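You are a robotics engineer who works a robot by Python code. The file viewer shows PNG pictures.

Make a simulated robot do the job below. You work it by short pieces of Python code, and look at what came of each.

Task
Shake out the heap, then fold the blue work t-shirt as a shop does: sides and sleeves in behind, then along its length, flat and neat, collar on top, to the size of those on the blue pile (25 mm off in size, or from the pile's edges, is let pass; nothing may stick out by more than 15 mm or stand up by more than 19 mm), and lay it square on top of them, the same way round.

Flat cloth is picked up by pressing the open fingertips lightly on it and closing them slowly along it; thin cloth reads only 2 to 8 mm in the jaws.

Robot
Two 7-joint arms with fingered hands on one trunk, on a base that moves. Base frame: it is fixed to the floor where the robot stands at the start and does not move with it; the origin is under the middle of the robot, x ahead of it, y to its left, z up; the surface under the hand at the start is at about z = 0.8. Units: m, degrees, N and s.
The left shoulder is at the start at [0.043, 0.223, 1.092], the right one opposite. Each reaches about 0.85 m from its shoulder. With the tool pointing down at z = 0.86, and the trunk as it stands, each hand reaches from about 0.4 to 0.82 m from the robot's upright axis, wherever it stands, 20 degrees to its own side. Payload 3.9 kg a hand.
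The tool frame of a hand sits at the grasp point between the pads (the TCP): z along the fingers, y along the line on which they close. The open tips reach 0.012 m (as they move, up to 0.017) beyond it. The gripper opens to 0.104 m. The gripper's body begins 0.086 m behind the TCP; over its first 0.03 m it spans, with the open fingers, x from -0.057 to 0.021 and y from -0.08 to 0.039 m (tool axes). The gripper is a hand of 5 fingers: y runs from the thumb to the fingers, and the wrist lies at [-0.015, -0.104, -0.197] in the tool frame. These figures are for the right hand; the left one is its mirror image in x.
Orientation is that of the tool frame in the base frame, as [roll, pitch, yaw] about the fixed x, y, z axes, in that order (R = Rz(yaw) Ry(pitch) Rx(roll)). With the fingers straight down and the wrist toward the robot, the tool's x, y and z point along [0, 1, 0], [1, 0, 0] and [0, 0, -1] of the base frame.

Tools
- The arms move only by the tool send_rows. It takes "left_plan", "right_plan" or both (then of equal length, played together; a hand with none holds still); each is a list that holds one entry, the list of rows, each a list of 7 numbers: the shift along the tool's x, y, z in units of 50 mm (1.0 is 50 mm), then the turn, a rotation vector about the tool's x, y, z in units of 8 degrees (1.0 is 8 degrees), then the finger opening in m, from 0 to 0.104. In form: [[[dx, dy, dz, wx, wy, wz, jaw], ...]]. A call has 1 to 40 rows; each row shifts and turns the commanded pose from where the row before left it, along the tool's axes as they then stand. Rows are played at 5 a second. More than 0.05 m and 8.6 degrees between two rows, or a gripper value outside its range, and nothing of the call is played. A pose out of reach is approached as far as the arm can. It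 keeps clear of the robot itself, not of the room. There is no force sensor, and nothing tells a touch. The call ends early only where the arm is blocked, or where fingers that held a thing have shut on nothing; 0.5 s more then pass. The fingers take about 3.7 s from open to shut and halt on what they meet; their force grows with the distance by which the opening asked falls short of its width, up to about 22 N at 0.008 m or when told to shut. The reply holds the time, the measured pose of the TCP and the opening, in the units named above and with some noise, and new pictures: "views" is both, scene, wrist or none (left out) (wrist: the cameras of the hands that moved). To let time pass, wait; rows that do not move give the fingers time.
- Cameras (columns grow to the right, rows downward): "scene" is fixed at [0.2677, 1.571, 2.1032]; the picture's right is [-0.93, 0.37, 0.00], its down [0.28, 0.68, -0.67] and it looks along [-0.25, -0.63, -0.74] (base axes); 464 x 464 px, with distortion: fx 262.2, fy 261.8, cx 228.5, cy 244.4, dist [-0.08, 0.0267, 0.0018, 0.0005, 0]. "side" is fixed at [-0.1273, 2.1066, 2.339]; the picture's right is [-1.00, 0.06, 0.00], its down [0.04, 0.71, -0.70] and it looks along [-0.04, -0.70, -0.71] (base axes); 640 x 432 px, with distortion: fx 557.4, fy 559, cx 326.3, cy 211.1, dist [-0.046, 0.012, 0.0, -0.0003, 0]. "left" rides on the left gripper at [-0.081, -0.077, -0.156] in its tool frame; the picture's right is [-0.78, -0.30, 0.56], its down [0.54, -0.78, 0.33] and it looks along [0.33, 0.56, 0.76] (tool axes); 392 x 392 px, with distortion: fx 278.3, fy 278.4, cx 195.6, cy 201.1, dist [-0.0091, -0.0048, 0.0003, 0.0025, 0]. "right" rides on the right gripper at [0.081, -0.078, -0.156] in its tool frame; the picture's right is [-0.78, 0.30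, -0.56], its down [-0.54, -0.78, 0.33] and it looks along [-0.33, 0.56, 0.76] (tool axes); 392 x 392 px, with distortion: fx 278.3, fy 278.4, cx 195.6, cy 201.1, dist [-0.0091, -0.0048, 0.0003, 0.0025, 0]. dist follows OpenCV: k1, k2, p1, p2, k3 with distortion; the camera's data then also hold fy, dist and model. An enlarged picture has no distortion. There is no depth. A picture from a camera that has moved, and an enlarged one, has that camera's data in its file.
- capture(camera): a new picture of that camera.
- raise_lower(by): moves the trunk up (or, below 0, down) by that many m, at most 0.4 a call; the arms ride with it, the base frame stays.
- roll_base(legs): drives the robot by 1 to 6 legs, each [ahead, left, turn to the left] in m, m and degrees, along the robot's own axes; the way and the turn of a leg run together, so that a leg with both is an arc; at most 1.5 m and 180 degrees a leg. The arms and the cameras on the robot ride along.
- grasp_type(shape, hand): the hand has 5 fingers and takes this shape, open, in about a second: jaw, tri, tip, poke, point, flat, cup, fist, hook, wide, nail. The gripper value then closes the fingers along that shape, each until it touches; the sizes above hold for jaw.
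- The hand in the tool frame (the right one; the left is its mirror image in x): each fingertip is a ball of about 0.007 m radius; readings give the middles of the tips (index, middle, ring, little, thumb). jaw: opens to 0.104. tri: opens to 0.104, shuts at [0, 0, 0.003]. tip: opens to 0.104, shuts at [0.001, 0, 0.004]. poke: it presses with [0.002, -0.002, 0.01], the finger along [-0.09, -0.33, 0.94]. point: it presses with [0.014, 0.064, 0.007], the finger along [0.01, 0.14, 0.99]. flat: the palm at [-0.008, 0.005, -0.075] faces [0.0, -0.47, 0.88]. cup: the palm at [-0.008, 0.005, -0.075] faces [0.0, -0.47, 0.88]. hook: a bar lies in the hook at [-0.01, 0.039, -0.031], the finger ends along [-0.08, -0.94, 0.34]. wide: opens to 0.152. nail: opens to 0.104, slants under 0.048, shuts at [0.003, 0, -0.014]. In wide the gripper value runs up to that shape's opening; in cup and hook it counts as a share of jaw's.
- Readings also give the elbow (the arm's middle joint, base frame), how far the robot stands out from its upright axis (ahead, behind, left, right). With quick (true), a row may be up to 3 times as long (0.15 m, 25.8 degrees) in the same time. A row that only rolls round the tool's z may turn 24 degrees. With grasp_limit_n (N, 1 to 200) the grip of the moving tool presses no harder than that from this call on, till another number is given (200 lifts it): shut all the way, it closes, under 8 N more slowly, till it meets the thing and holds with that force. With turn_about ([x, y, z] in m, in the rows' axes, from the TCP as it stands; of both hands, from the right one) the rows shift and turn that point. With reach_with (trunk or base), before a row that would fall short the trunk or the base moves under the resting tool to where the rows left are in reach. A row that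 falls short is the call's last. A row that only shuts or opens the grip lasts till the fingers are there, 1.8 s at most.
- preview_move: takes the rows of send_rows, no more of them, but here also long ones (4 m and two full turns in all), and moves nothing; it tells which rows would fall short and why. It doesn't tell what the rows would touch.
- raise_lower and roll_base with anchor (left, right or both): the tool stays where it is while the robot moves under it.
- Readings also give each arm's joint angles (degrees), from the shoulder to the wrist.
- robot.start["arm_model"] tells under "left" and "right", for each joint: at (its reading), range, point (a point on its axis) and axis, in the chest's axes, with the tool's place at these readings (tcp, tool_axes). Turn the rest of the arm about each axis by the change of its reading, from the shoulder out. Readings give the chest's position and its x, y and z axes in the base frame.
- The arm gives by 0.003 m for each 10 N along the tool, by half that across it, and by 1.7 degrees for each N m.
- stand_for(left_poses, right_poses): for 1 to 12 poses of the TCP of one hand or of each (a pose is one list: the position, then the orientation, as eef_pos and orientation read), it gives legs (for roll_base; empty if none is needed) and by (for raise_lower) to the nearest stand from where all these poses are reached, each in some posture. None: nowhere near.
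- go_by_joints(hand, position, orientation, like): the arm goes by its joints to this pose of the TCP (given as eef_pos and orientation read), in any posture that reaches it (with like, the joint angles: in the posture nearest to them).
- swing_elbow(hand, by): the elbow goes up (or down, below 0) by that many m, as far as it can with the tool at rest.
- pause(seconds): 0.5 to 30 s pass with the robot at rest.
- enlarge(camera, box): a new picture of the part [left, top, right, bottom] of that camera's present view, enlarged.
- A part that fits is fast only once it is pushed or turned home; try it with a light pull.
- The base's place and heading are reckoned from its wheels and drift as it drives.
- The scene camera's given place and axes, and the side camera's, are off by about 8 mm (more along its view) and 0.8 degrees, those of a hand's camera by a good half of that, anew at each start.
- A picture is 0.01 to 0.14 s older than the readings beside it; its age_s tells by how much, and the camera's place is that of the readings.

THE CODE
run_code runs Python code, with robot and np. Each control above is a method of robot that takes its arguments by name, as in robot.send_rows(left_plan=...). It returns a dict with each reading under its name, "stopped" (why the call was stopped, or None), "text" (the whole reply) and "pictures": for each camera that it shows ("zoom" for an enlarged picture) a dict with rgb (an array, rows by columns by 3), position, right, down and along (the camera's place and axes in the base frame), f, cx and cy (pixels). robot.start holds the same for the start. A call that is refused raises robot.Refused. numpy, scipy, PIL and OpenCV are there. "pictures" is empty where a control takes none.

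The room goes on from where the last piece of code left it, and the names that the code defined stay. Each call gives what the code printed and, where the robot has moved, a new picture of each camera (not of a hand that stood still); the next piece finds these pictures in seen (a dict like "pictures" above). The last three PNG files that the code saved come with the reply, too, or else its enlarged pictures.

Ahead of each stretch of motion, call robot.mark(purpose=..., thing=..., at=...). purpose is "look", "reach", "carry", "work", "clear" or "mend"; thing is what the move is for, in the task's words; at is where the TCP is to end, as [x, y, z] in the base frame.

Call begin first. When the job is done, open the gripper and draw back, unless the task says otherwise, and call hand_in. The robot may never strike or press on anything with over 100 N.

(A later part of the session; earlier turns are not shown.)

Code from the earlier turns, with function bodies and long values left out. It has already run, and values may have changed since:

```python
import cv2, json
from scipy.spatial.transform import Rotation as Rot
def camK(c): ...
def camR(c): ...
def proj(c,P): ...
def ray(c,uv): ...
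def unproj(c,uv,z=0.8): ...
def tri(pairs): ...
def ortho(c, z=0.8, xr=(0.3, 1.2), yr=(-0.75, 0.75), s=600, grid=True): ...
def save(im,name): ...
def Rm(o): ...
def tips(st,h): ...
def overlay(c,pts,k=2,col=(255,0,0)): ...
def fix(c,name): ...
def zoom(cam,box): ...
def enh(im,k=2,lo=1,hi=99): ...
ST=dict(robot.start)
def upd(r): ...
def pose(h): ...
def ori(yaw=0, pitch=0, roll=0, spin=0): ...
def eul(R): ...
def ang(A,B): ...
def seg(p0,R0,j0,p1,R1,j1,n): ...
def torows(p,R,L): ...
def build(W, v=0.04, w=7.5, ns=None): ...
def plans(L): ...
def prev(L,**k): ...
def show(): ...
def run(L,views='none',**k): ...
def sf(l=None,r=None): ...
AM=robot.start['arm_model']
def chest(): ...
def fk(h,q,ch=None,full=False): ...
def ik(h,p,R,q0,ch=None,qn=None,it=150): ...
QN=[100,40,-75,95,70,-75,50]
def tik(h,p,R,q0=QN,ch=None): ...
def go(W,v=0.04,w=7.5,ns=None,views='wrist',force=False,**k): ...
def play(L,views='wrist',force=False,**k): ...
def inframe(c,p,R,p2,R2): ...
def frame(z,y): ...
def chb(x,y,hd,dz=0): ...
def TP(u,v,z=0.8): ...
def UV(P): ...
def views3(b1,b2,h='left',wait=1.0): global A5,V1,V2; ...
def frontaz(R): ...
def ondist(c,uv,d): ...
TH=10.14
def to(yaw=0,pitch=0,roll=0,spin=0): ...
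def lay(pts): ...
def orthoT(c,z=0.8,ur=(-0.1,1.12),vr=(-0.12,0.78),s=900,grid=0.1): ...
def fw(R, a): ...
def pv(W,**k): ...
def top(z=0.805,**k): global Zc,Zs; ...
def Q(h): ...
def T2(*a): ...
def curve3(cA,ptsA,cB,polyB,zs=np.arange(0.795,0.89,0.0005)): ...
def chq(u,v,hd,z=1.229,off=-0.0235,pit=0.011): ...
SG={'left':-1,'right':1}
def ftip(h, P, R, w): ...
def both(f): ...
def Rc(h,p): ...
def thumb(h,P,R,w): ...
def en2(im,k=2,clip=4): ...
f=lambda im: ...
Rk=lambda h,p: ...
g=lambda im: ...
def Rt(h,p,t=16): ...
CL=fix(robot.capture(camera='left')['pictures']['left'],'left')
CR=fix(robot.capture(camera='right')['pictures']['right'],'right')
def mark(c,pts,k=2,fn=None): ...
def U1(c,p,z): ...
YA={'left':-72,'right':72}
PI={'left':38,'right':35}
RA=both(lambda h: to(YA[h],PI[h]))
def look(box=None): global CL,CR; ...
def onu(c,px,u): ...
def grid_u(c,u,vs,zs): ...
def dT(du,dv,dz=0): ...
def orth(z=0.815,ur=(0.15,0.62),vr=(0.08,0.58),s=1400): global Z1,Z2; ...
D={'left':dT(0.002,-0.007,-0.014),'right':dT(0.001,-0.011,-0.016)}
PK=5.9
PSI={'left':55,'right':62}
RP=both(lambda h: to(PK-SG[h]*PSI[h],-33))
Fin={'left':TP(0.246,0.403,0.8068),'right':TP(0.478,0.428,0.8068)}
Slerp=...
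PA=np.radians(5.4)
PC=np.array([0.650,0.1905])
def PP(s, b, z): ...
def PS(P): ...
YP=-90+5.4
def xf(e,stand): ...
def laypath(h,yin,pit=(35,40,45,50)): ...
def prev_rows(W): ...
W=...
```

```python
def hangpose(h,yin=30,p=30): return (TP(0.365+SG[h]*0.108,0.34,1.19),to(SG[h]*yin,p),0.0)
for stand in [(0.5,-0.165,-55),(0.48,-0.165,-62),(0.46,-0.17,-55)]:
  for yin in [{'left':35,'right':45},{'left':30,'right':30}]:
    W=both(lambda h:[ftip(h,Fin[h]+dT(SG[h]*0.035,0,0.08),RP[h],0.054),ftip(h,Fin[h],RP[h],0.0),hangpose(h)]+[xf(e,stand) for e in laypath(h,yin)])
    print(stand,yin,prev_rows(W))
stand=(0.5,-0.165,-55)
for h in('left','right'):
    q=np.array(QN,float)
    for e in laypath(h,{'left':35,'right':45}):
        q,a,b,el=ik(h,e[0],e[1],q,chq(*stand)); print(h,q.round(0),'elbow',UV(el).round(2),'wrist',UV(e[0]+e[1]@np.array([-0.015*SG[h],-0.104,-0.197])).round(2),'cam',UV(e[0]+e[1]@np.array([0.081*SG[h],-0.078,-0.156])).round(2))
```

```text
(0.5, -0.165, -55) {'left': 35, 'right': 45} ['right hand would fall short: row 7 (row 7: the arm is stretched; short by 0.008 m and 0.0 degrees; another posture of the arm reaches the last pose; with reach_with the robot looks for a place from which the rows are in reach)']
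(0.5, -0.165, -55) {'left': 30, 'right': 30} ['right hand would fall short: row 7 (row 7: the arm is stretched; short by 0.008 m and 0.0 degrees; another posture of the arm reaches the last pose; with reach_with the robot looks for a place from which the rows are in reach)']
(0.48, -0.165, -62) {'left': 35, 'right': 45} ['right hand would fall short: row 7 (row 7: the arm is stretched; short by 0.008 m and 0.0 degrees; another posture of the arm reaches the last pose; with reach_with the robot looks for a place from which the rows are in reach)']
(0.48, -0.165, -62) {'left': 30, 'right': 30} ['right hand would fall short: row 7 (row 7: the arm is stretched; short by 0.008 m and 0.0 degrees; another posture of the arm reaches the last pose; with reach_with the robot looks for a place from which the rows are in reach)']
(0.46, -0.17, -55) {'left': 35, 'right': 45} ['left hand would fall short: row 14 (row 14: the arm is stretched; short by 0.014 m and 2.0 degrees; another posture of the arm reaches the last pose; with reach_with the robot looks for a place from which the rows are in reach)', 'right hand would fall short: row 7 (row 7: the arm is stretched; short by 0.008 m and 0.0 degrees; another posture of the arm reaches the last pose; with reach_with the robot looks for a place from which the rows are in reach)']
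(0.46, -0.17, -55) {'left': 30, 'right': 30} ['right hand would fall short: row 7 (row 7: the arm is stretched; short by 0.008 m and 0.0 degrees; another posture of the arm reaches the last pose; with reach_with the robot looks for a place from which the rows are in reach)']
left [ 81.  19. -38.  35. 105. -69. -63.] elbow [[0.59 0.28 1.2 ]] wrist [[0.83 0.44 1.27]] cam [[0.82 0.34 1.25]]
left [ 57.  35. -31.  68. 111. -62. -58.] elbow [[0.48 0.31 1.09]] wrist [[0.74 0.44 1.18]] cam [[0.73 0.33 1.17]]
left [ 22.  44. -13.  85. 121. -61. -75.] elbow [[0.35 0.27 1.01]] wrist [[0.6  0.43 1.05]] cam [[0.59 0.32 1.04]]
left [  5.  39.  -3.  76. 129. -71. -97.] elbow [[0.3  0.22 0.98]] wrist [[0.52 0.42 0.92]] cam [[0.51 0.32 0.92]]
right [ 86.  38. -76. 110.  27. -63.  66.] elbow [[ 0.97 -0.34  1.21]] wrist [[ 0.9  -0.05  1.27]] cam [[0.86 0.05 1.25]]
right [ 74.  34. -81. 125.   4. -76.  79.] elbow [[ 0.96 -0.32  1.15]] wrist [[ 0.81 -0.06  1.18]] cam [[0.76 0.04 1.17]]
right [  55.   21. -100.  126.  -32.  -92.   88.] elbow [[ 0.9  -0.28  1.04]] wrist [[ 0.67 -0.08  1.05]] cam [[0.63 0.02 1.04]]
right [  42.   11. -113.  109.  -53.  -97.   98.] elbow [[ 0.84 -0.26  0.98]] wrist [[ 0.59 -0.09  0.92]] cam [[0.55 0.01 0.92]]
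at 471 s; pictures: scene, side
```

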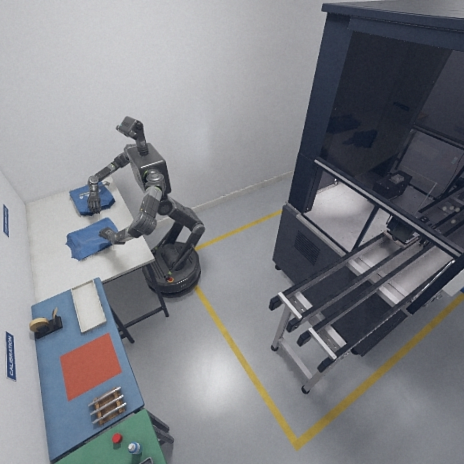

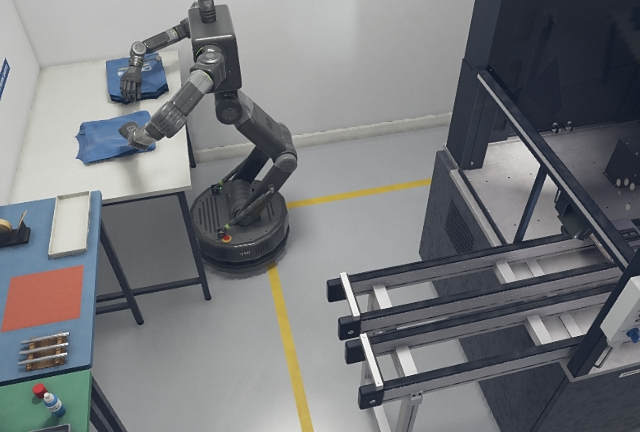

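```python
robot.mark(purpose='reach',thing='collar end of the blue work t-shirt',at=list(ftip('right',Fin['right'],RP['right'],0.054)[0]))
upd(robot.roll_base(legs=[[0.01,0,6]])); show()
b=ST['robot x, y, heading']; print(UV([b[0],b[1],0]))
def pre(h,dz): return ftip(h,Fin[h]+dT(SG[h]*0.04,0.0,dz),RP[h],0.056)
for stand in [(0.5,-0.165,-55),(0.49,-0.165,-62)]:
  for yin in [{'left':35,'right':45},{'left':30,'right':30}]:
    W=both(lambda h:[pre(h,0.08),ftip(h,Fin[h],RP[h],0.0),hangpose(h)]+[xf(e,stand) for e in laypath(h,yin)])
    print(stand,yin,prev_rows(W))
```

```text
left [0.5488, 0.2581, 0.8996] [151.9, 0.1, 34.6] w 0.0472 elb [0.27, 0.554, 1.221] q [92.2, 61.4, -134.1, 111.7, 26.9, 19.1, 37.3]
right [0.6334, -0.0357, 0.9001] [154.9, 0.3, 178.5] w 0.0491 elb [0.433, -0.432, 1.048] q [13.1, 56.2, -29.5, 110.7, 104.6, -46.5, -60.7]
t 471.8 base [0.234, 0.0225, 15.9] chest [0.2046, 0.0122, 1.2301] [0.9621, 0.2726, -0.0087] trunk [-0.344, 0.047] stopped None
[[ 0.365316 -0.16892   0.      ]]
(0.5, -0.165, -55) {'left': 35, 'right': 45} ['every row is in reach']
(0.5, -0.165, -55) {'left': 30, 'right': 30} ['every row is in reach']
(0.49, -0.165, -62) {'left': 35, 'right': 45} ['every row is in reach']
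(0.49, -0.165, -62) {'left': 30, 'right': 30} ['every row is in reach']
at 472 s; pictures: scene, right, left, side
```

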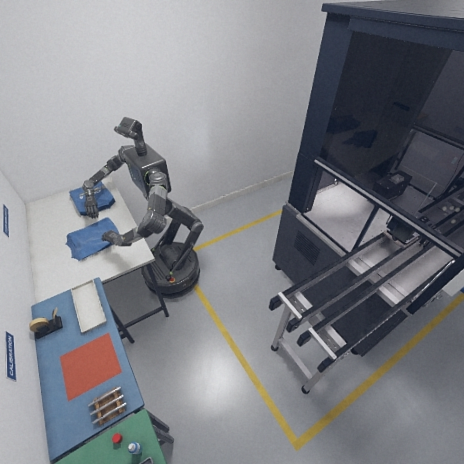

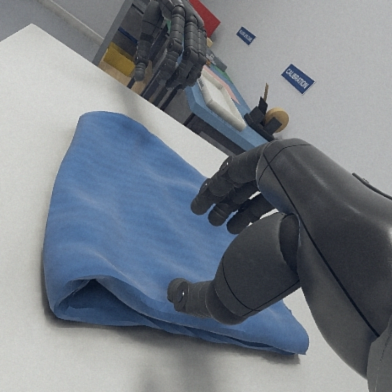

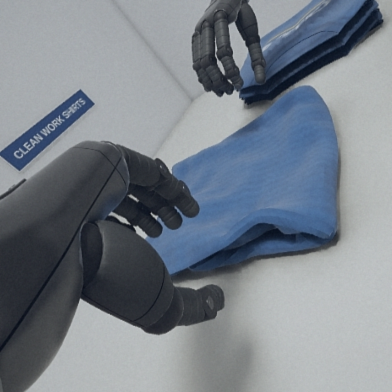

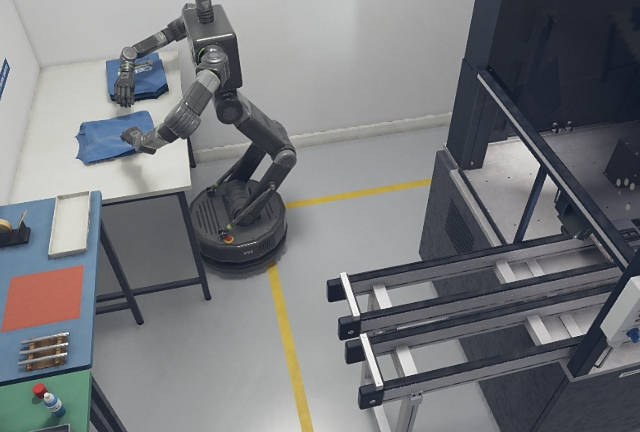

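```python
def slerpR(A,B,t): return Slerp([0,1],Rot.from_matrix([A,B]))(t).as_matrix()
W={}
for h in RP:
    p0,R0=pose(h); p1,R1,w=pre(h,0.045)
    W[h]=[((p0+p1)/2+[0,0,0.04],slerpR(R0,R1,0.55),0.056),(p1,R1,w)]
r=go(W,v=0.04,w=8.2,views='none')
look()
for h in W: print(h,UV(tips(ST,h)).round(3))
Z1=zoom('side',[60,100,140,175]); save(enh(Z1['rgb']),'s.png')
```

```text
left [0.7644, 0.2547, 0.8736] [-147.0, 0.0, 161.2] w 0.055 elb [0.473, 0.374, 1.162] q [78.4, 12.6, -92.9, 50.4, 80.1, -78.4, 94.9]
right [0.8329, -0.0009, 0.873] [-146.8, 0.1, 44.1] w 0.0549 elb [0.586, -0.197, 1.061] q [55.5, 16.7, -38.4, 58.3, 36.4, -99.2, 82.2]
t 476.3 base [0.2341, 0.0225, 15.9] chest [0.2086, 0.013, 1.2304] [0.962, 0.2727, -0.0118] trunk [-0.344, 0.047] stopped None
left [[0.209 0.412 0.851]
 [0.202 0.397 0.852]
 [0.19  0.384 0.855]
 [0.177 0.374 0.864]
 [0.257 0.379 0.89 ]]
right [[0.513 0.437 0.85 ]
 [0.523 0.422 0.85 ]
 [0.534 0.41  0.853]
 [0.549 0.401 0.863]
 [0.468 0.399 0.889]]
at 476 s; pictures: scene, right, left, side, w.png, s.png
```

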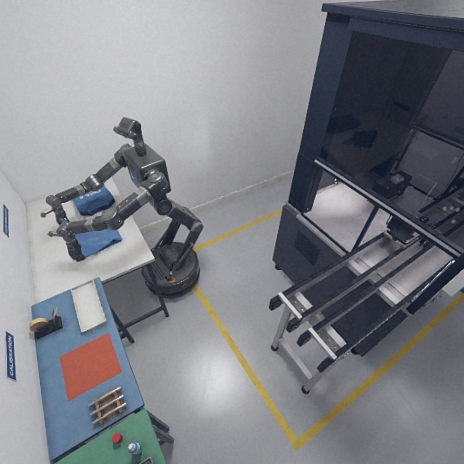

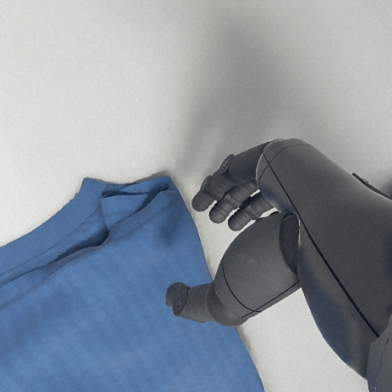

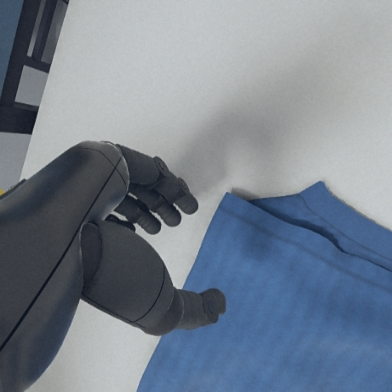

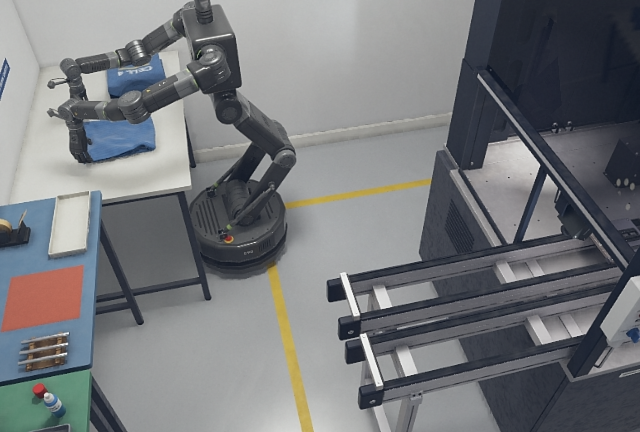

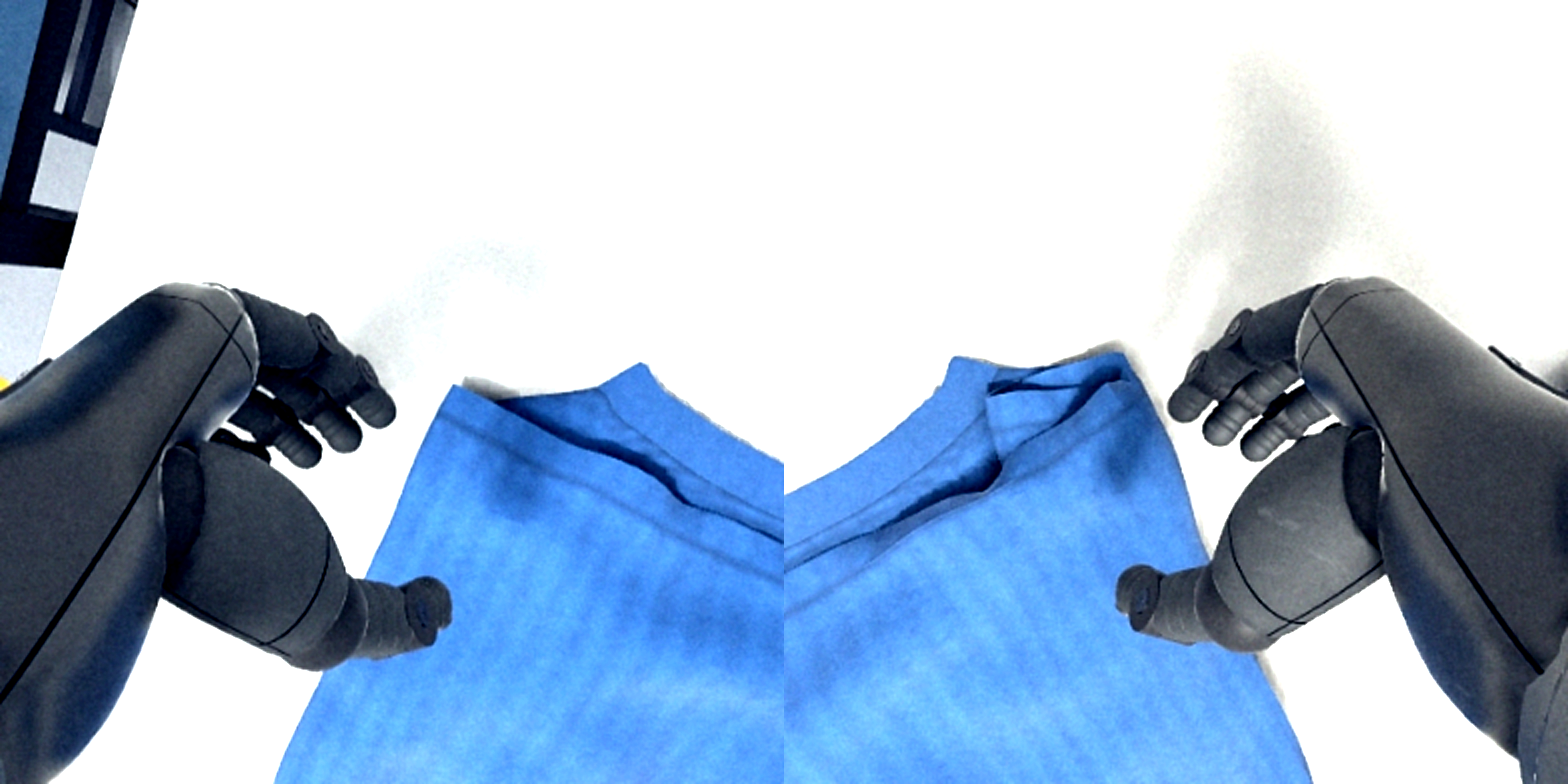

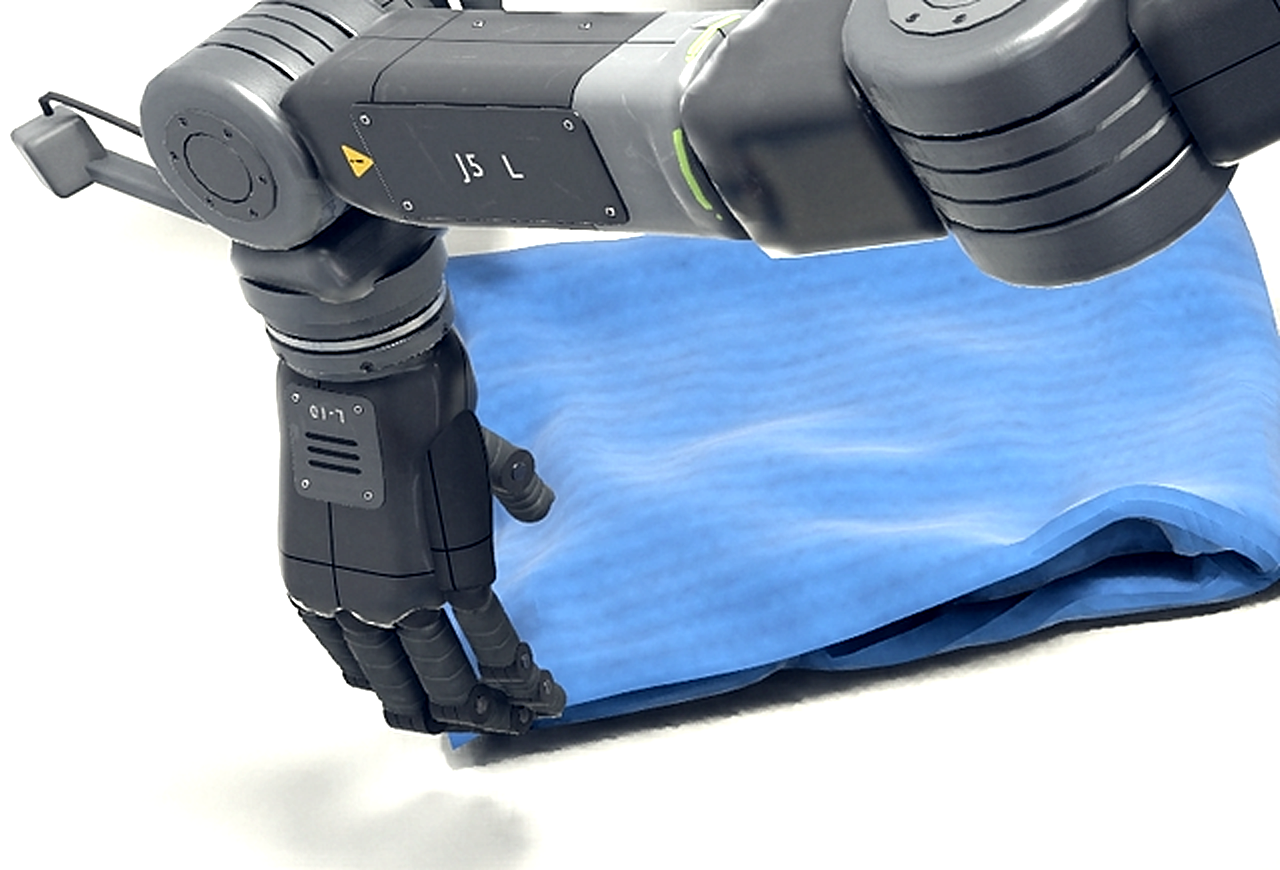

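```python
print('L col',U1(CL,(641,363),0.803),'hem',U1(CL,(456,385),0.818),'seam',U1(CL,(495,400),0.807),'edge',U1(CL,(400,500),0.82),U1(CL,(330,660),0.825))
print('R col',U1(CR,(169,356),0.803),'shoulder',U1(CR,(340,352),0.812),'hem',U1(CR,(345,381),0.83),'flap',U1(CR,(205,384),0.818),'edge',U1(CR,(380,440),0.83),U1(CR,(415,540),0.83),U1(CR,(380,440),0.81))
T2((CL,(456,385)),(Z1,(455,748)))
Z3=zoom('left',[190,150,330,260]); Z4=zoom('right',[70,150,210,260])
save(np.hstack([enh(Z3['rgb']),enh(Z4['rgb'])]),'g.png')
print(UV(CL['position']),UV(CR['position']))
```

```text
L col [0.284 0.469 0.803] hem [0.224 0.429 0.818] seam [0.24  0.429 0.807] edge [0.225 0.372 0.82 ] [0.23  0.285 0.825]
R col [0.443 0.485 0.803] shoulder [0.508 0.462 0.812] hem [0.502 0.453 0.83 ] flap [0.452 0.471 0.818] edge [0.507 0.424 0.83 ] [0.506 0.376 0.83 ] [0.511 0.417 0.81 ]
[0.222 0.428 0.808] [array([ 0.1, -1.3]), array([ 1.7, -0.5])]
[[0.2522152 0.4739    1.0455   ]] [[0.4651272 0.494716  1.0458   ]]
at 476 s; pictures: g.png
```

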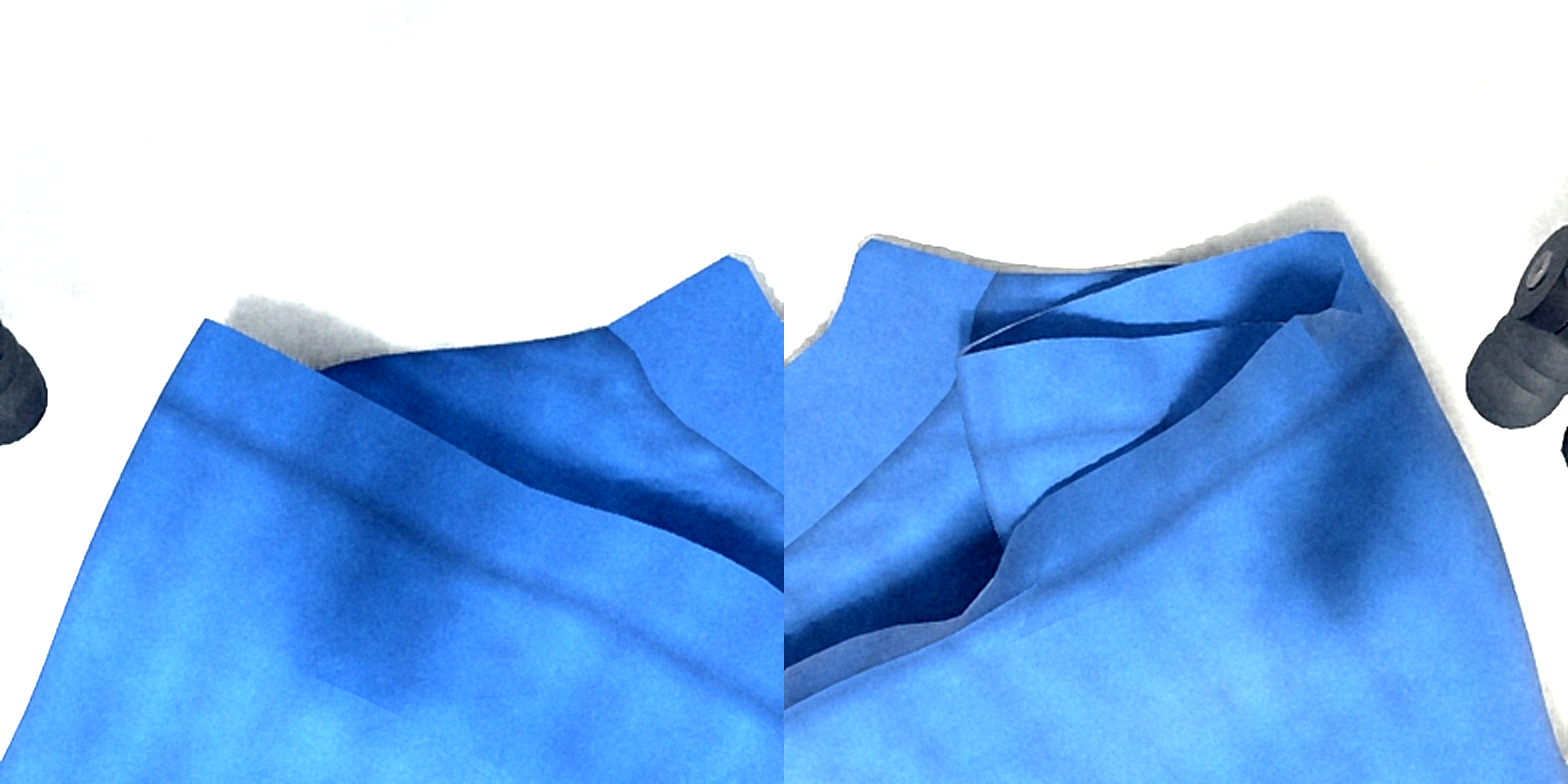

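```python
Fout={'left':TP(0.206,0.397,0.8068),'right':TP(0.530,0.429,0.8068)}
Fin={'left':TP(0.256,0.402,0.8065),'right':TP(0.480,0.424,0.8065)}
W=both(lambda h:[ftip(h,Fout[h]+[0,0,0.02],RP[h],0.056),ftip(h,Fout[h],RP[h],0.056),ftip(h,Fin[h],RP[h],0.056)])
r=go(W,v=0.03,ns=[1,2,6],views='none')
look()
for h in W: print(h,UV(tips(ST,h)).round(3))
Z1=zoom('side',[60,100,140,175]); save(enh(Z1['rgb']),'s.png')
```

```text
left [0.7691, 0.2049, 0.8299] [-147.0, 0.0, 160.7] w 0.0549 elb [0.485, 0.327, 1.138] q [74.5, 4.1, -94.8, 42.1, 79.2, -74.5, 95.7]
right [0.8204, 0.0353, 0.8299] [-147.3, -0.1, 44.1] w 0.0549 elb [0.578, -0.172, 1.05] q [54.0, 12.2, -42.1, 53.5, 34.9, -93.2, 85.2]
t 479.3 base [0.2342, 0.0225, 15.9] chest [0.2083, 0.0128, 1.2302] [0.962, 0.2726, -0.0116] trunk [-0.344, 0.047] stopped None
left [[0.259 0.408 0.807]
 [0.252 0.393 0.808]
 [0.239 0.38  0.811]
 [0.227 0.37  0.82 ]
 [0.308 0.374 0.848]]
right [[0.475 0.431 0.807]
 [0.485 0.416 0.807]
 [0.497 0.405 0.81 ]
 [0.511 0.396 0.82 ]
 [0.43  0.393 0.846]]
at 479 s; pictures: scene, right, left, side, w.png, s.png
```

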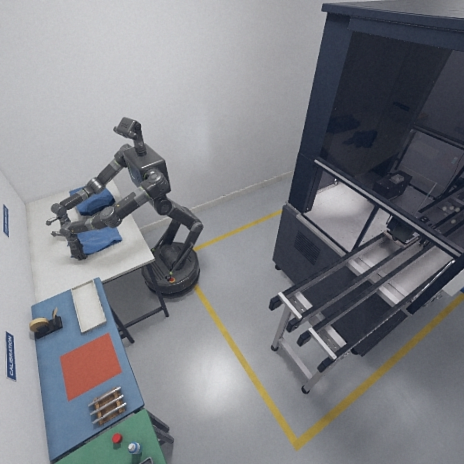

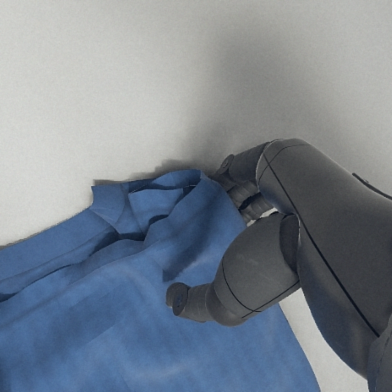

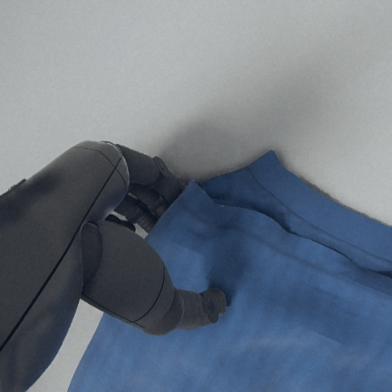

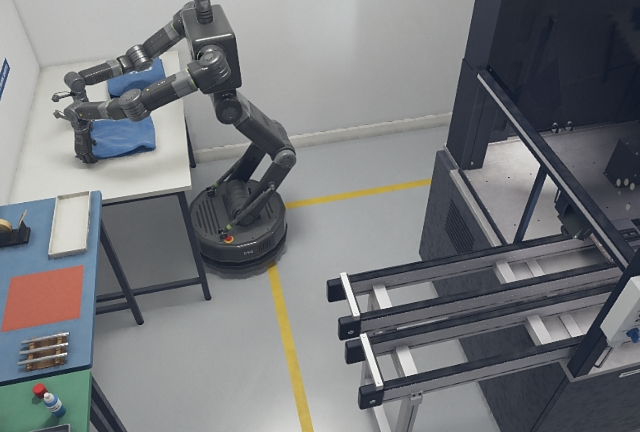

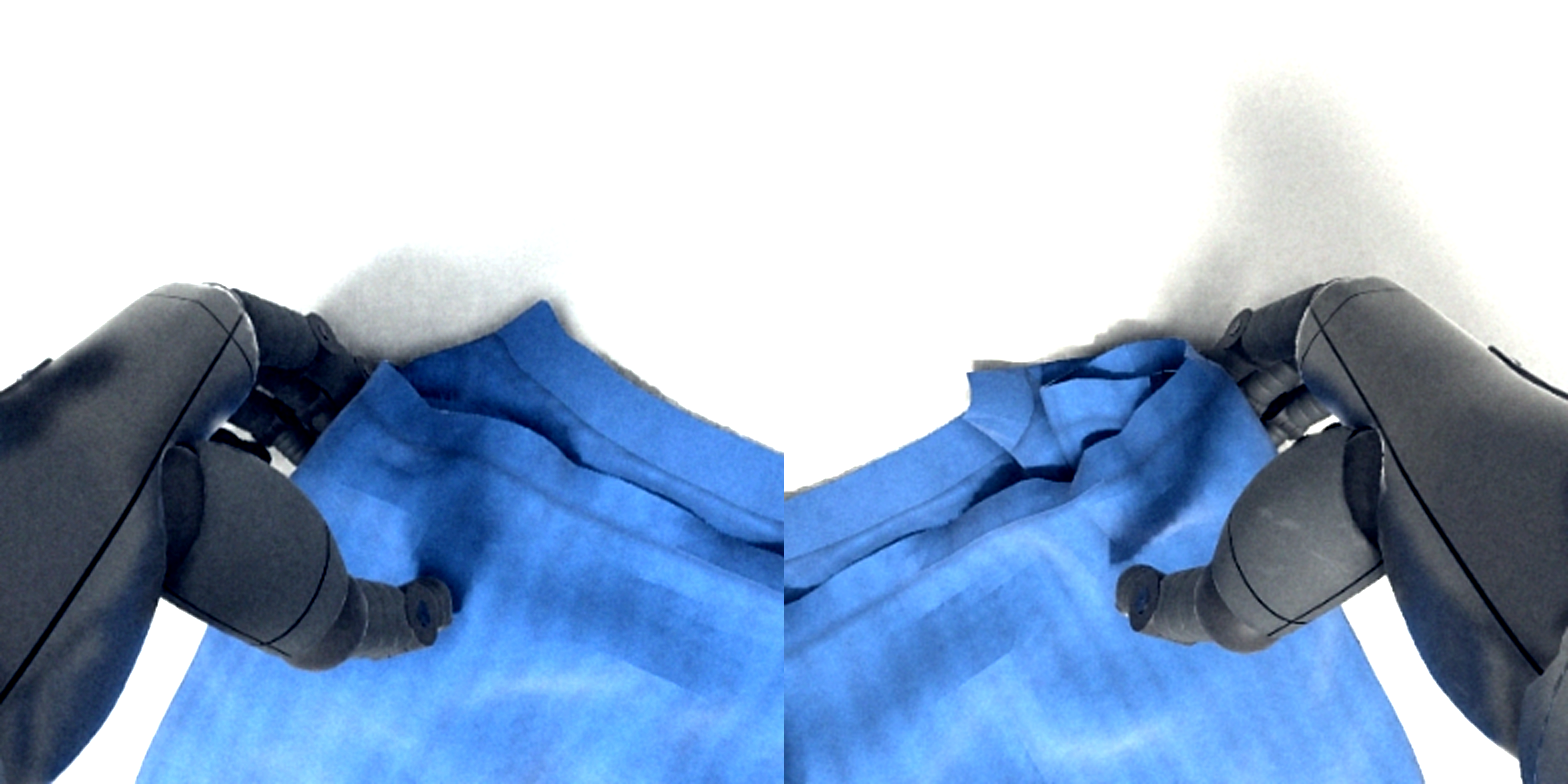

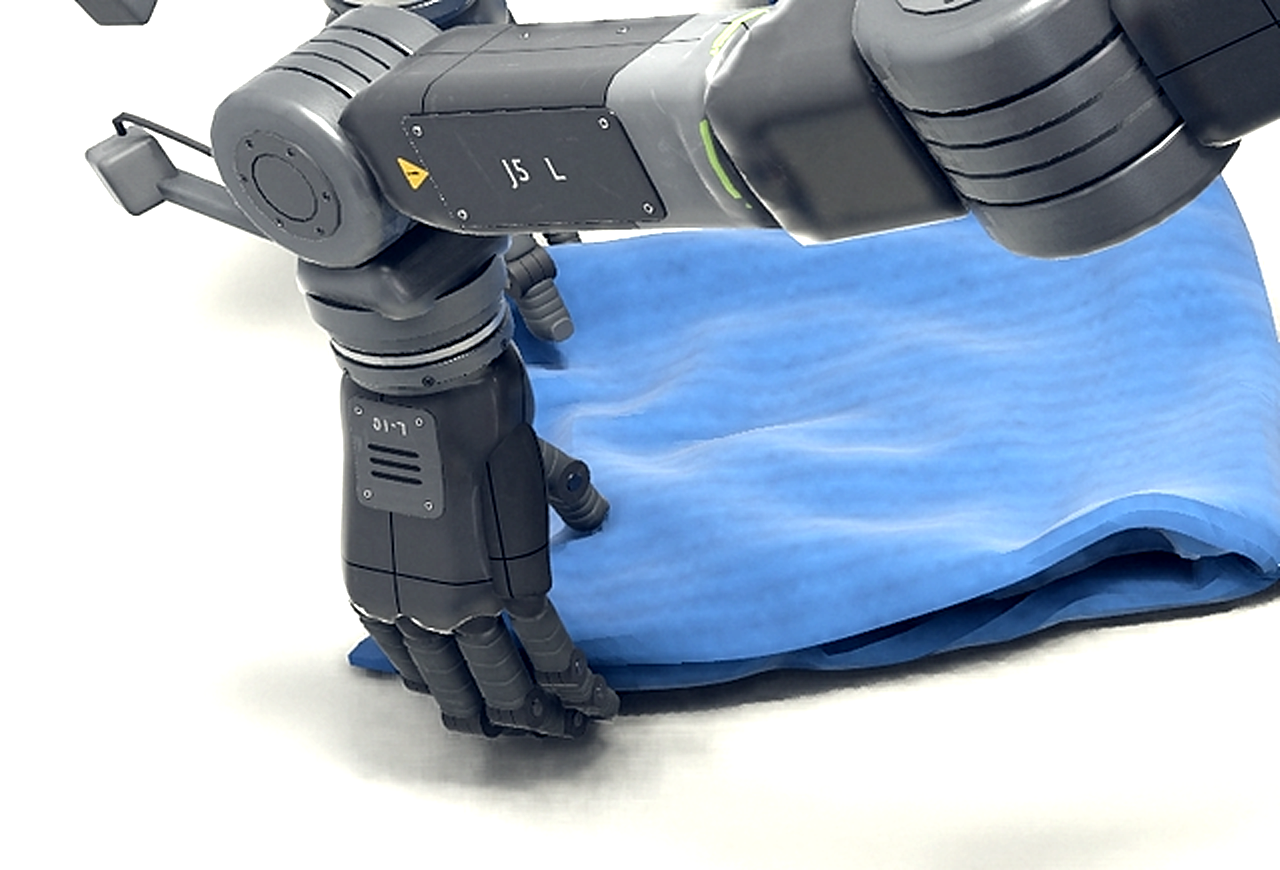

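```python
Z3=zoom('left',[130,135,290,270]); Z4=zoom('right',[80,140,250,280])
save(np.hstack([f(Z3['rgb']) if False else enh(Z3['rgb']),enh(Z4['rgb'])]),'g.png')
def gam(im,k=2,gm=0.55):
    im=cv2.resize(np.ascontiguousarray(im),None,fx=k,fy=k,interpolation=cv2.INTER_CUBIC)/255.
    return (np.clip(im*1.5,0,1)**gm*255).astype(np.uint8)
save(np.hstack([gam(Z3['rgb']),gam(Z4['rgb'])]),'g.png')
Z2=zoom('scene',[62,235,102,275]); save(gam(Z2['rgb']),'h.png')
print('L col',U1(CL,(543,300),0.803),'hem',U1(CL,(385,362),0.83),'seam',U1(CL,(405,365),0.808))
print('R col',U1(CR,(184,374),0.81),'hem',U1(CR,(400,340),0.83),'seam',U1(CR,(300,360),0.808))
```

```text
L col [0.291 0.47  0.803] hem [0.257 0.432 0.83 ] seam [0.258 0.43  0.808]
R col [0.412 0.474 0.81 ] hem [0.479 0.46  0.83 ] seam [0.449 0.464 0.808]
at 479 s; pictures: g.png, h.png
```

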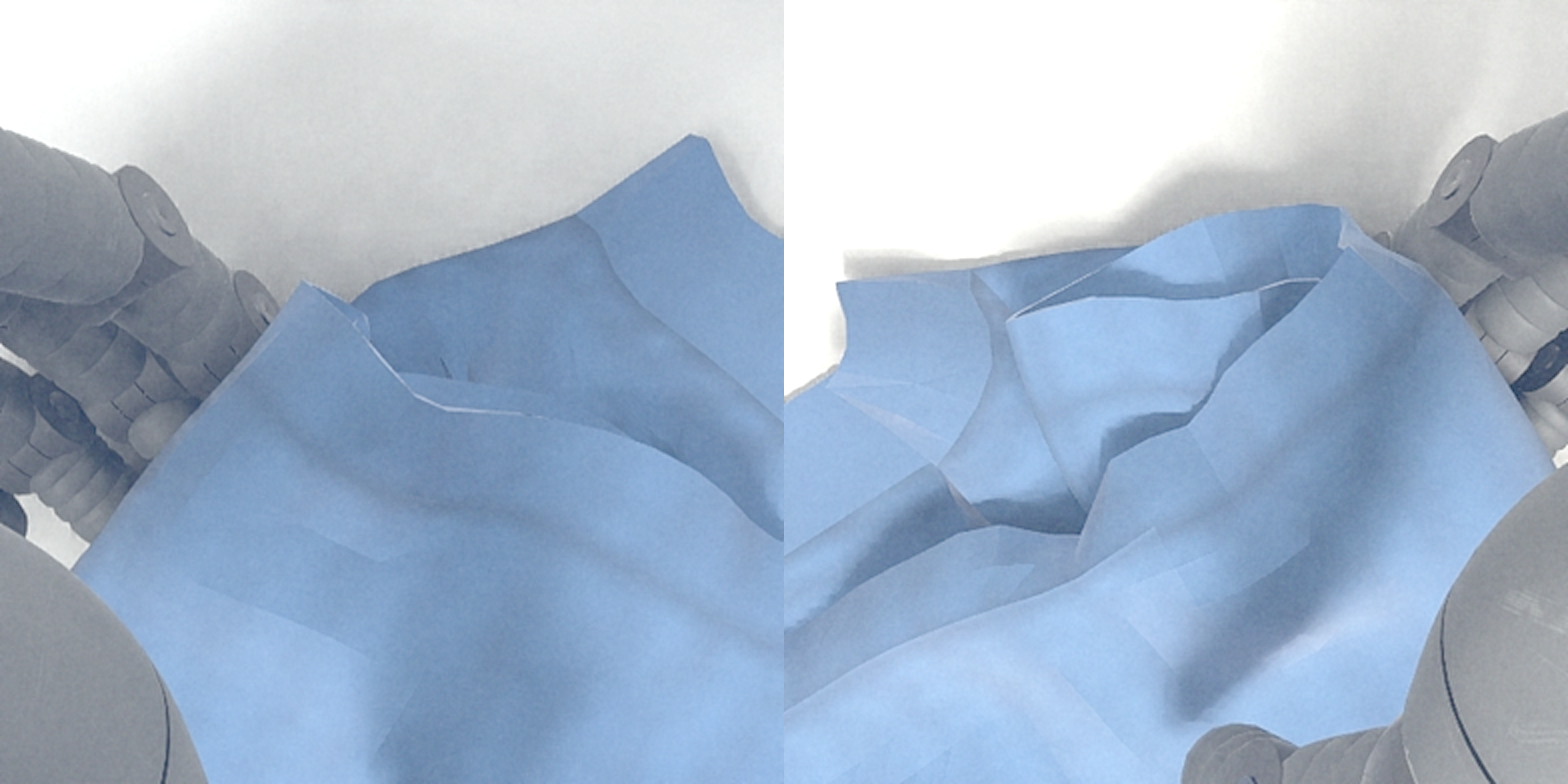

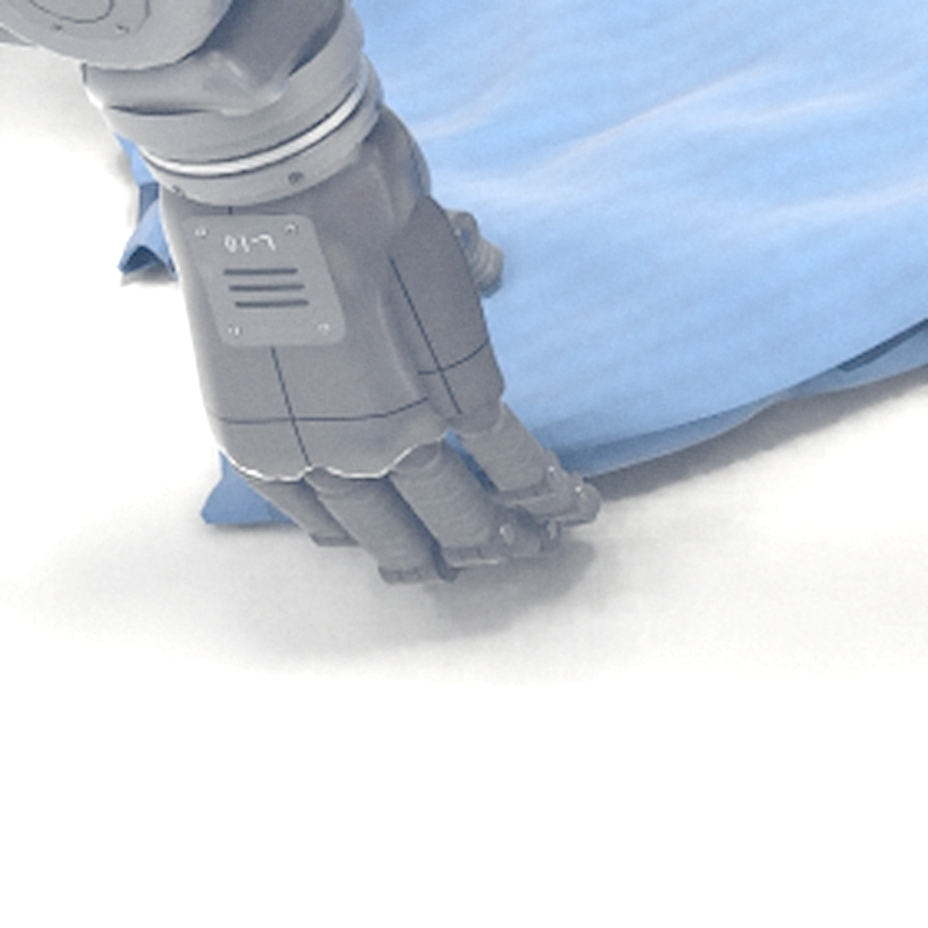

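```python
def RPp(h,p): return to(PK-SG[h]*PSI[h],p)
h='right'; F=Fin[h]+[0,0,0.0003]
W={h:[ftip(h,F,RPp(h,-27),0.036),ftip(h,F,RPp(h,-11),0.028),ftip(h,F+dT(-0.003,-0.002),RPp(h,-16),0.010),ftip(h,F+dT(-0.003,-0.002,0.0005),RPp(h,-20),0.006),(None,None,0.0)]}
for e in W[h][:4]: print(UV(e[0]+e[1]@np.array([0,-(e[2]/2+0.008),0.003])).round(3),UV(e[0]+e[1]@np.array([-0.015,-0.104,-0.197])).round(3))
r=go(W,v=0.02,ns=[4,4,6,2,2],views='none')
look()
print(UV(tips(ST,h)).round(3))
Z4=zoom('right',[80,140,250,310]); save(gam(Z4['rgb']),'g.png')
```

```text
[[0.441 0.401 0.831]] [[0.467 0.4   1.045]]
[[0.443 0.402 0.816]] [[0.417 0.366 1.028]]
[[0.456 0.411 0.815]] [[0.437 0.38  1.032]]
[[0.459 0.413 0.816]] [[0.452 0.39  1.036]]
left [0.7688, 0.2053, 0.8299] [-147.0, 0.0, 160.7] w 0.0552 elb [0.485, 0.327, 1.138] q [74.5, 4.0, -94.8, 41.9, 79.2, -74.5, 95.6]
right [0.8319, 0.0254, 0.8167] [-159.8, -0.2, 43.8] w 0.0101 elb [0.574, -0.168, 1.044] q [53.0, 11.6, -47.5, 55.9, 25.0, -91.9, 90.5]
t 483.5 base [0.2342, 0.0225, 15.9] chest [0.2076, 0.013, 1.2302] [0.962, 0.2727, -0.0111] trunk [-0.344, 0.047] stopped None
[[0.474 0.431 0.808]
 [0.482 0.415 0.81 ]
 [0.489 0.402 0.812]
 [0.502 0.393 0.824]
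 [0.462 0.417 0.818]]
at 484 s; pictures: scene, right, side, w.png, g.png
```

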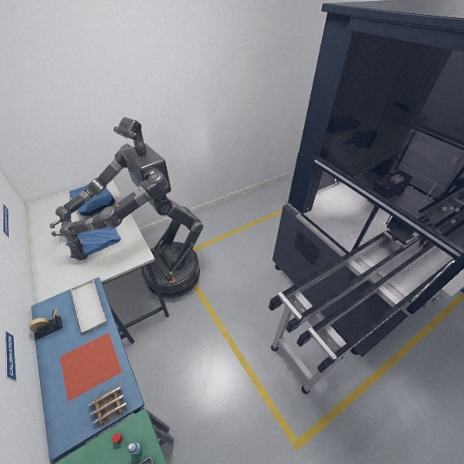

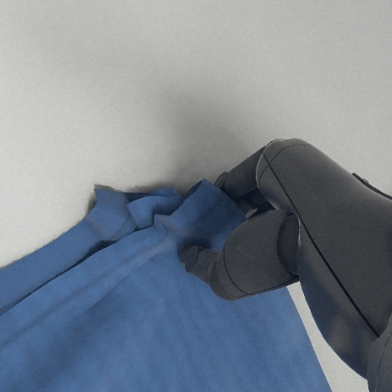

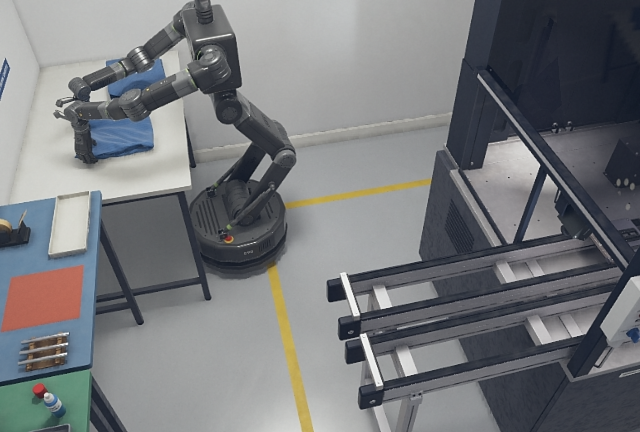

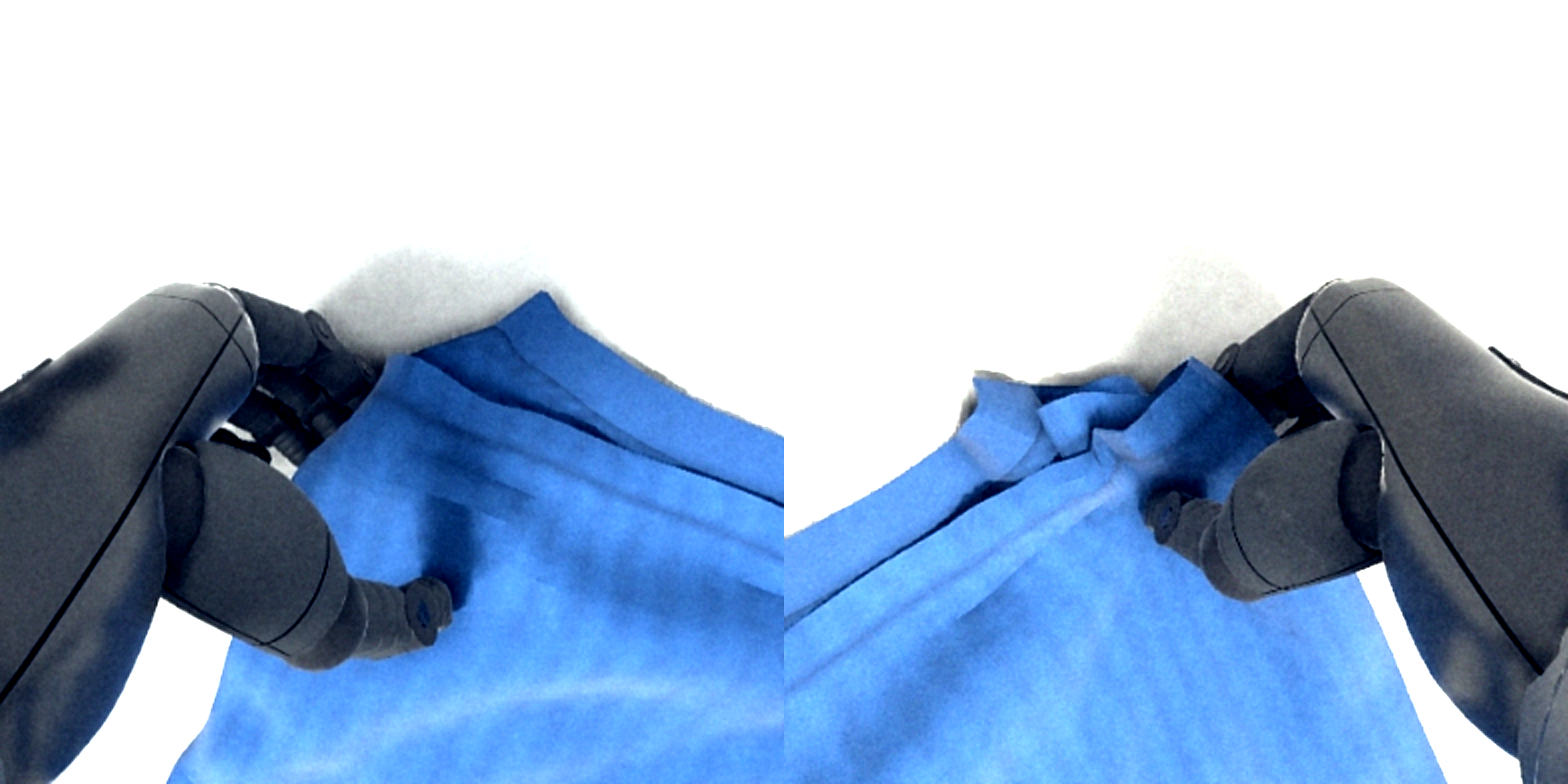

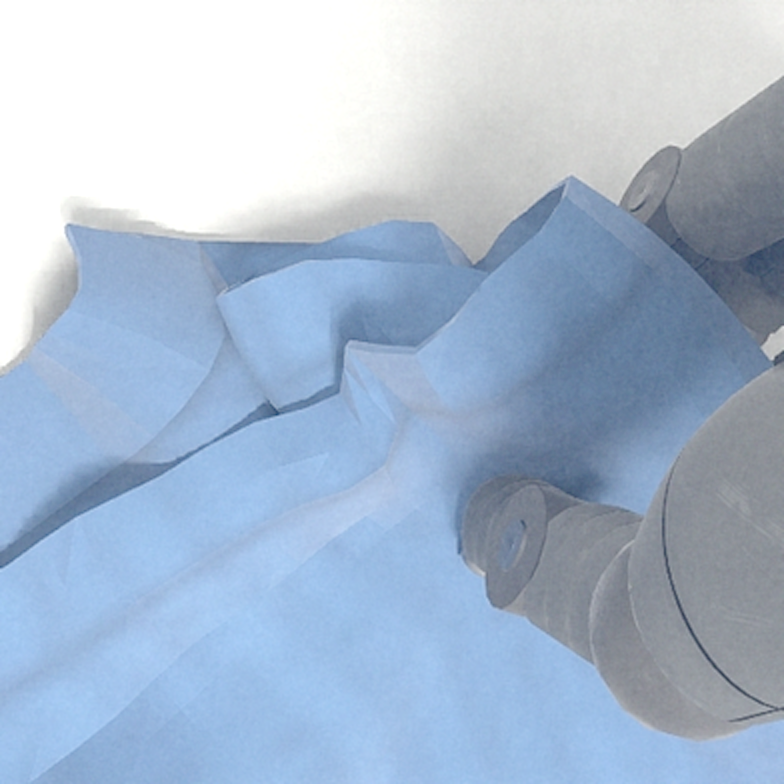

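```python
h='right'
robot.mark(purpose='mend',thing='collar end of the blue work t-shirt',at=list(ftip(h,F,RPp(h,-9),0.030)[0]))
W={h:[ftip(h,F+dT(-0.002,-0.001),RPp(h,-15),0.013),ftip(h,F,RPp(h,-10),0.030)]}
r=go(W,v=0.02,ns=[2,5],views='none')
look()
print(UV(tips(ST,h)).round(3))
Z4=zoom('right',[60,140,250,330]); save(gam(Z4['rgb']),'g.png')
```

```text
left [0.7686, 0.2052, 0.8299] [-147.0, 0.0, 160.7] w 0.0552 elb [0.485, 0.327, 1.138] q [74.5, 4.0, -94.8, 41.8, 79.2, -74.5, 95.5]
right [0.825, 0.0301, 0.8162] [-170.4, -0.1, 44.2] w 0.0329 elb [0.568, -0.161, 1.036] q [51.8, 10.4, -53.1, 60.3, 16.4, -94.9, 96.7]
t 485.4 base [0.2341, 0.0225, 15.9] chest [0.2071, 0.013, 1.2302] [0.9621, 0.2726, -0.0107] trunk [-0.344, 0.047] stopped None
[[0.476 0.431 0.809]
 [0.485 0.417 0.809]
 [0.493 0.403 0.814]
 [0.505 0.392 0.824]
 [0.441 0.399 0.817]]
at 486 s; pictures: scene, right, side, w.png, g.png
```

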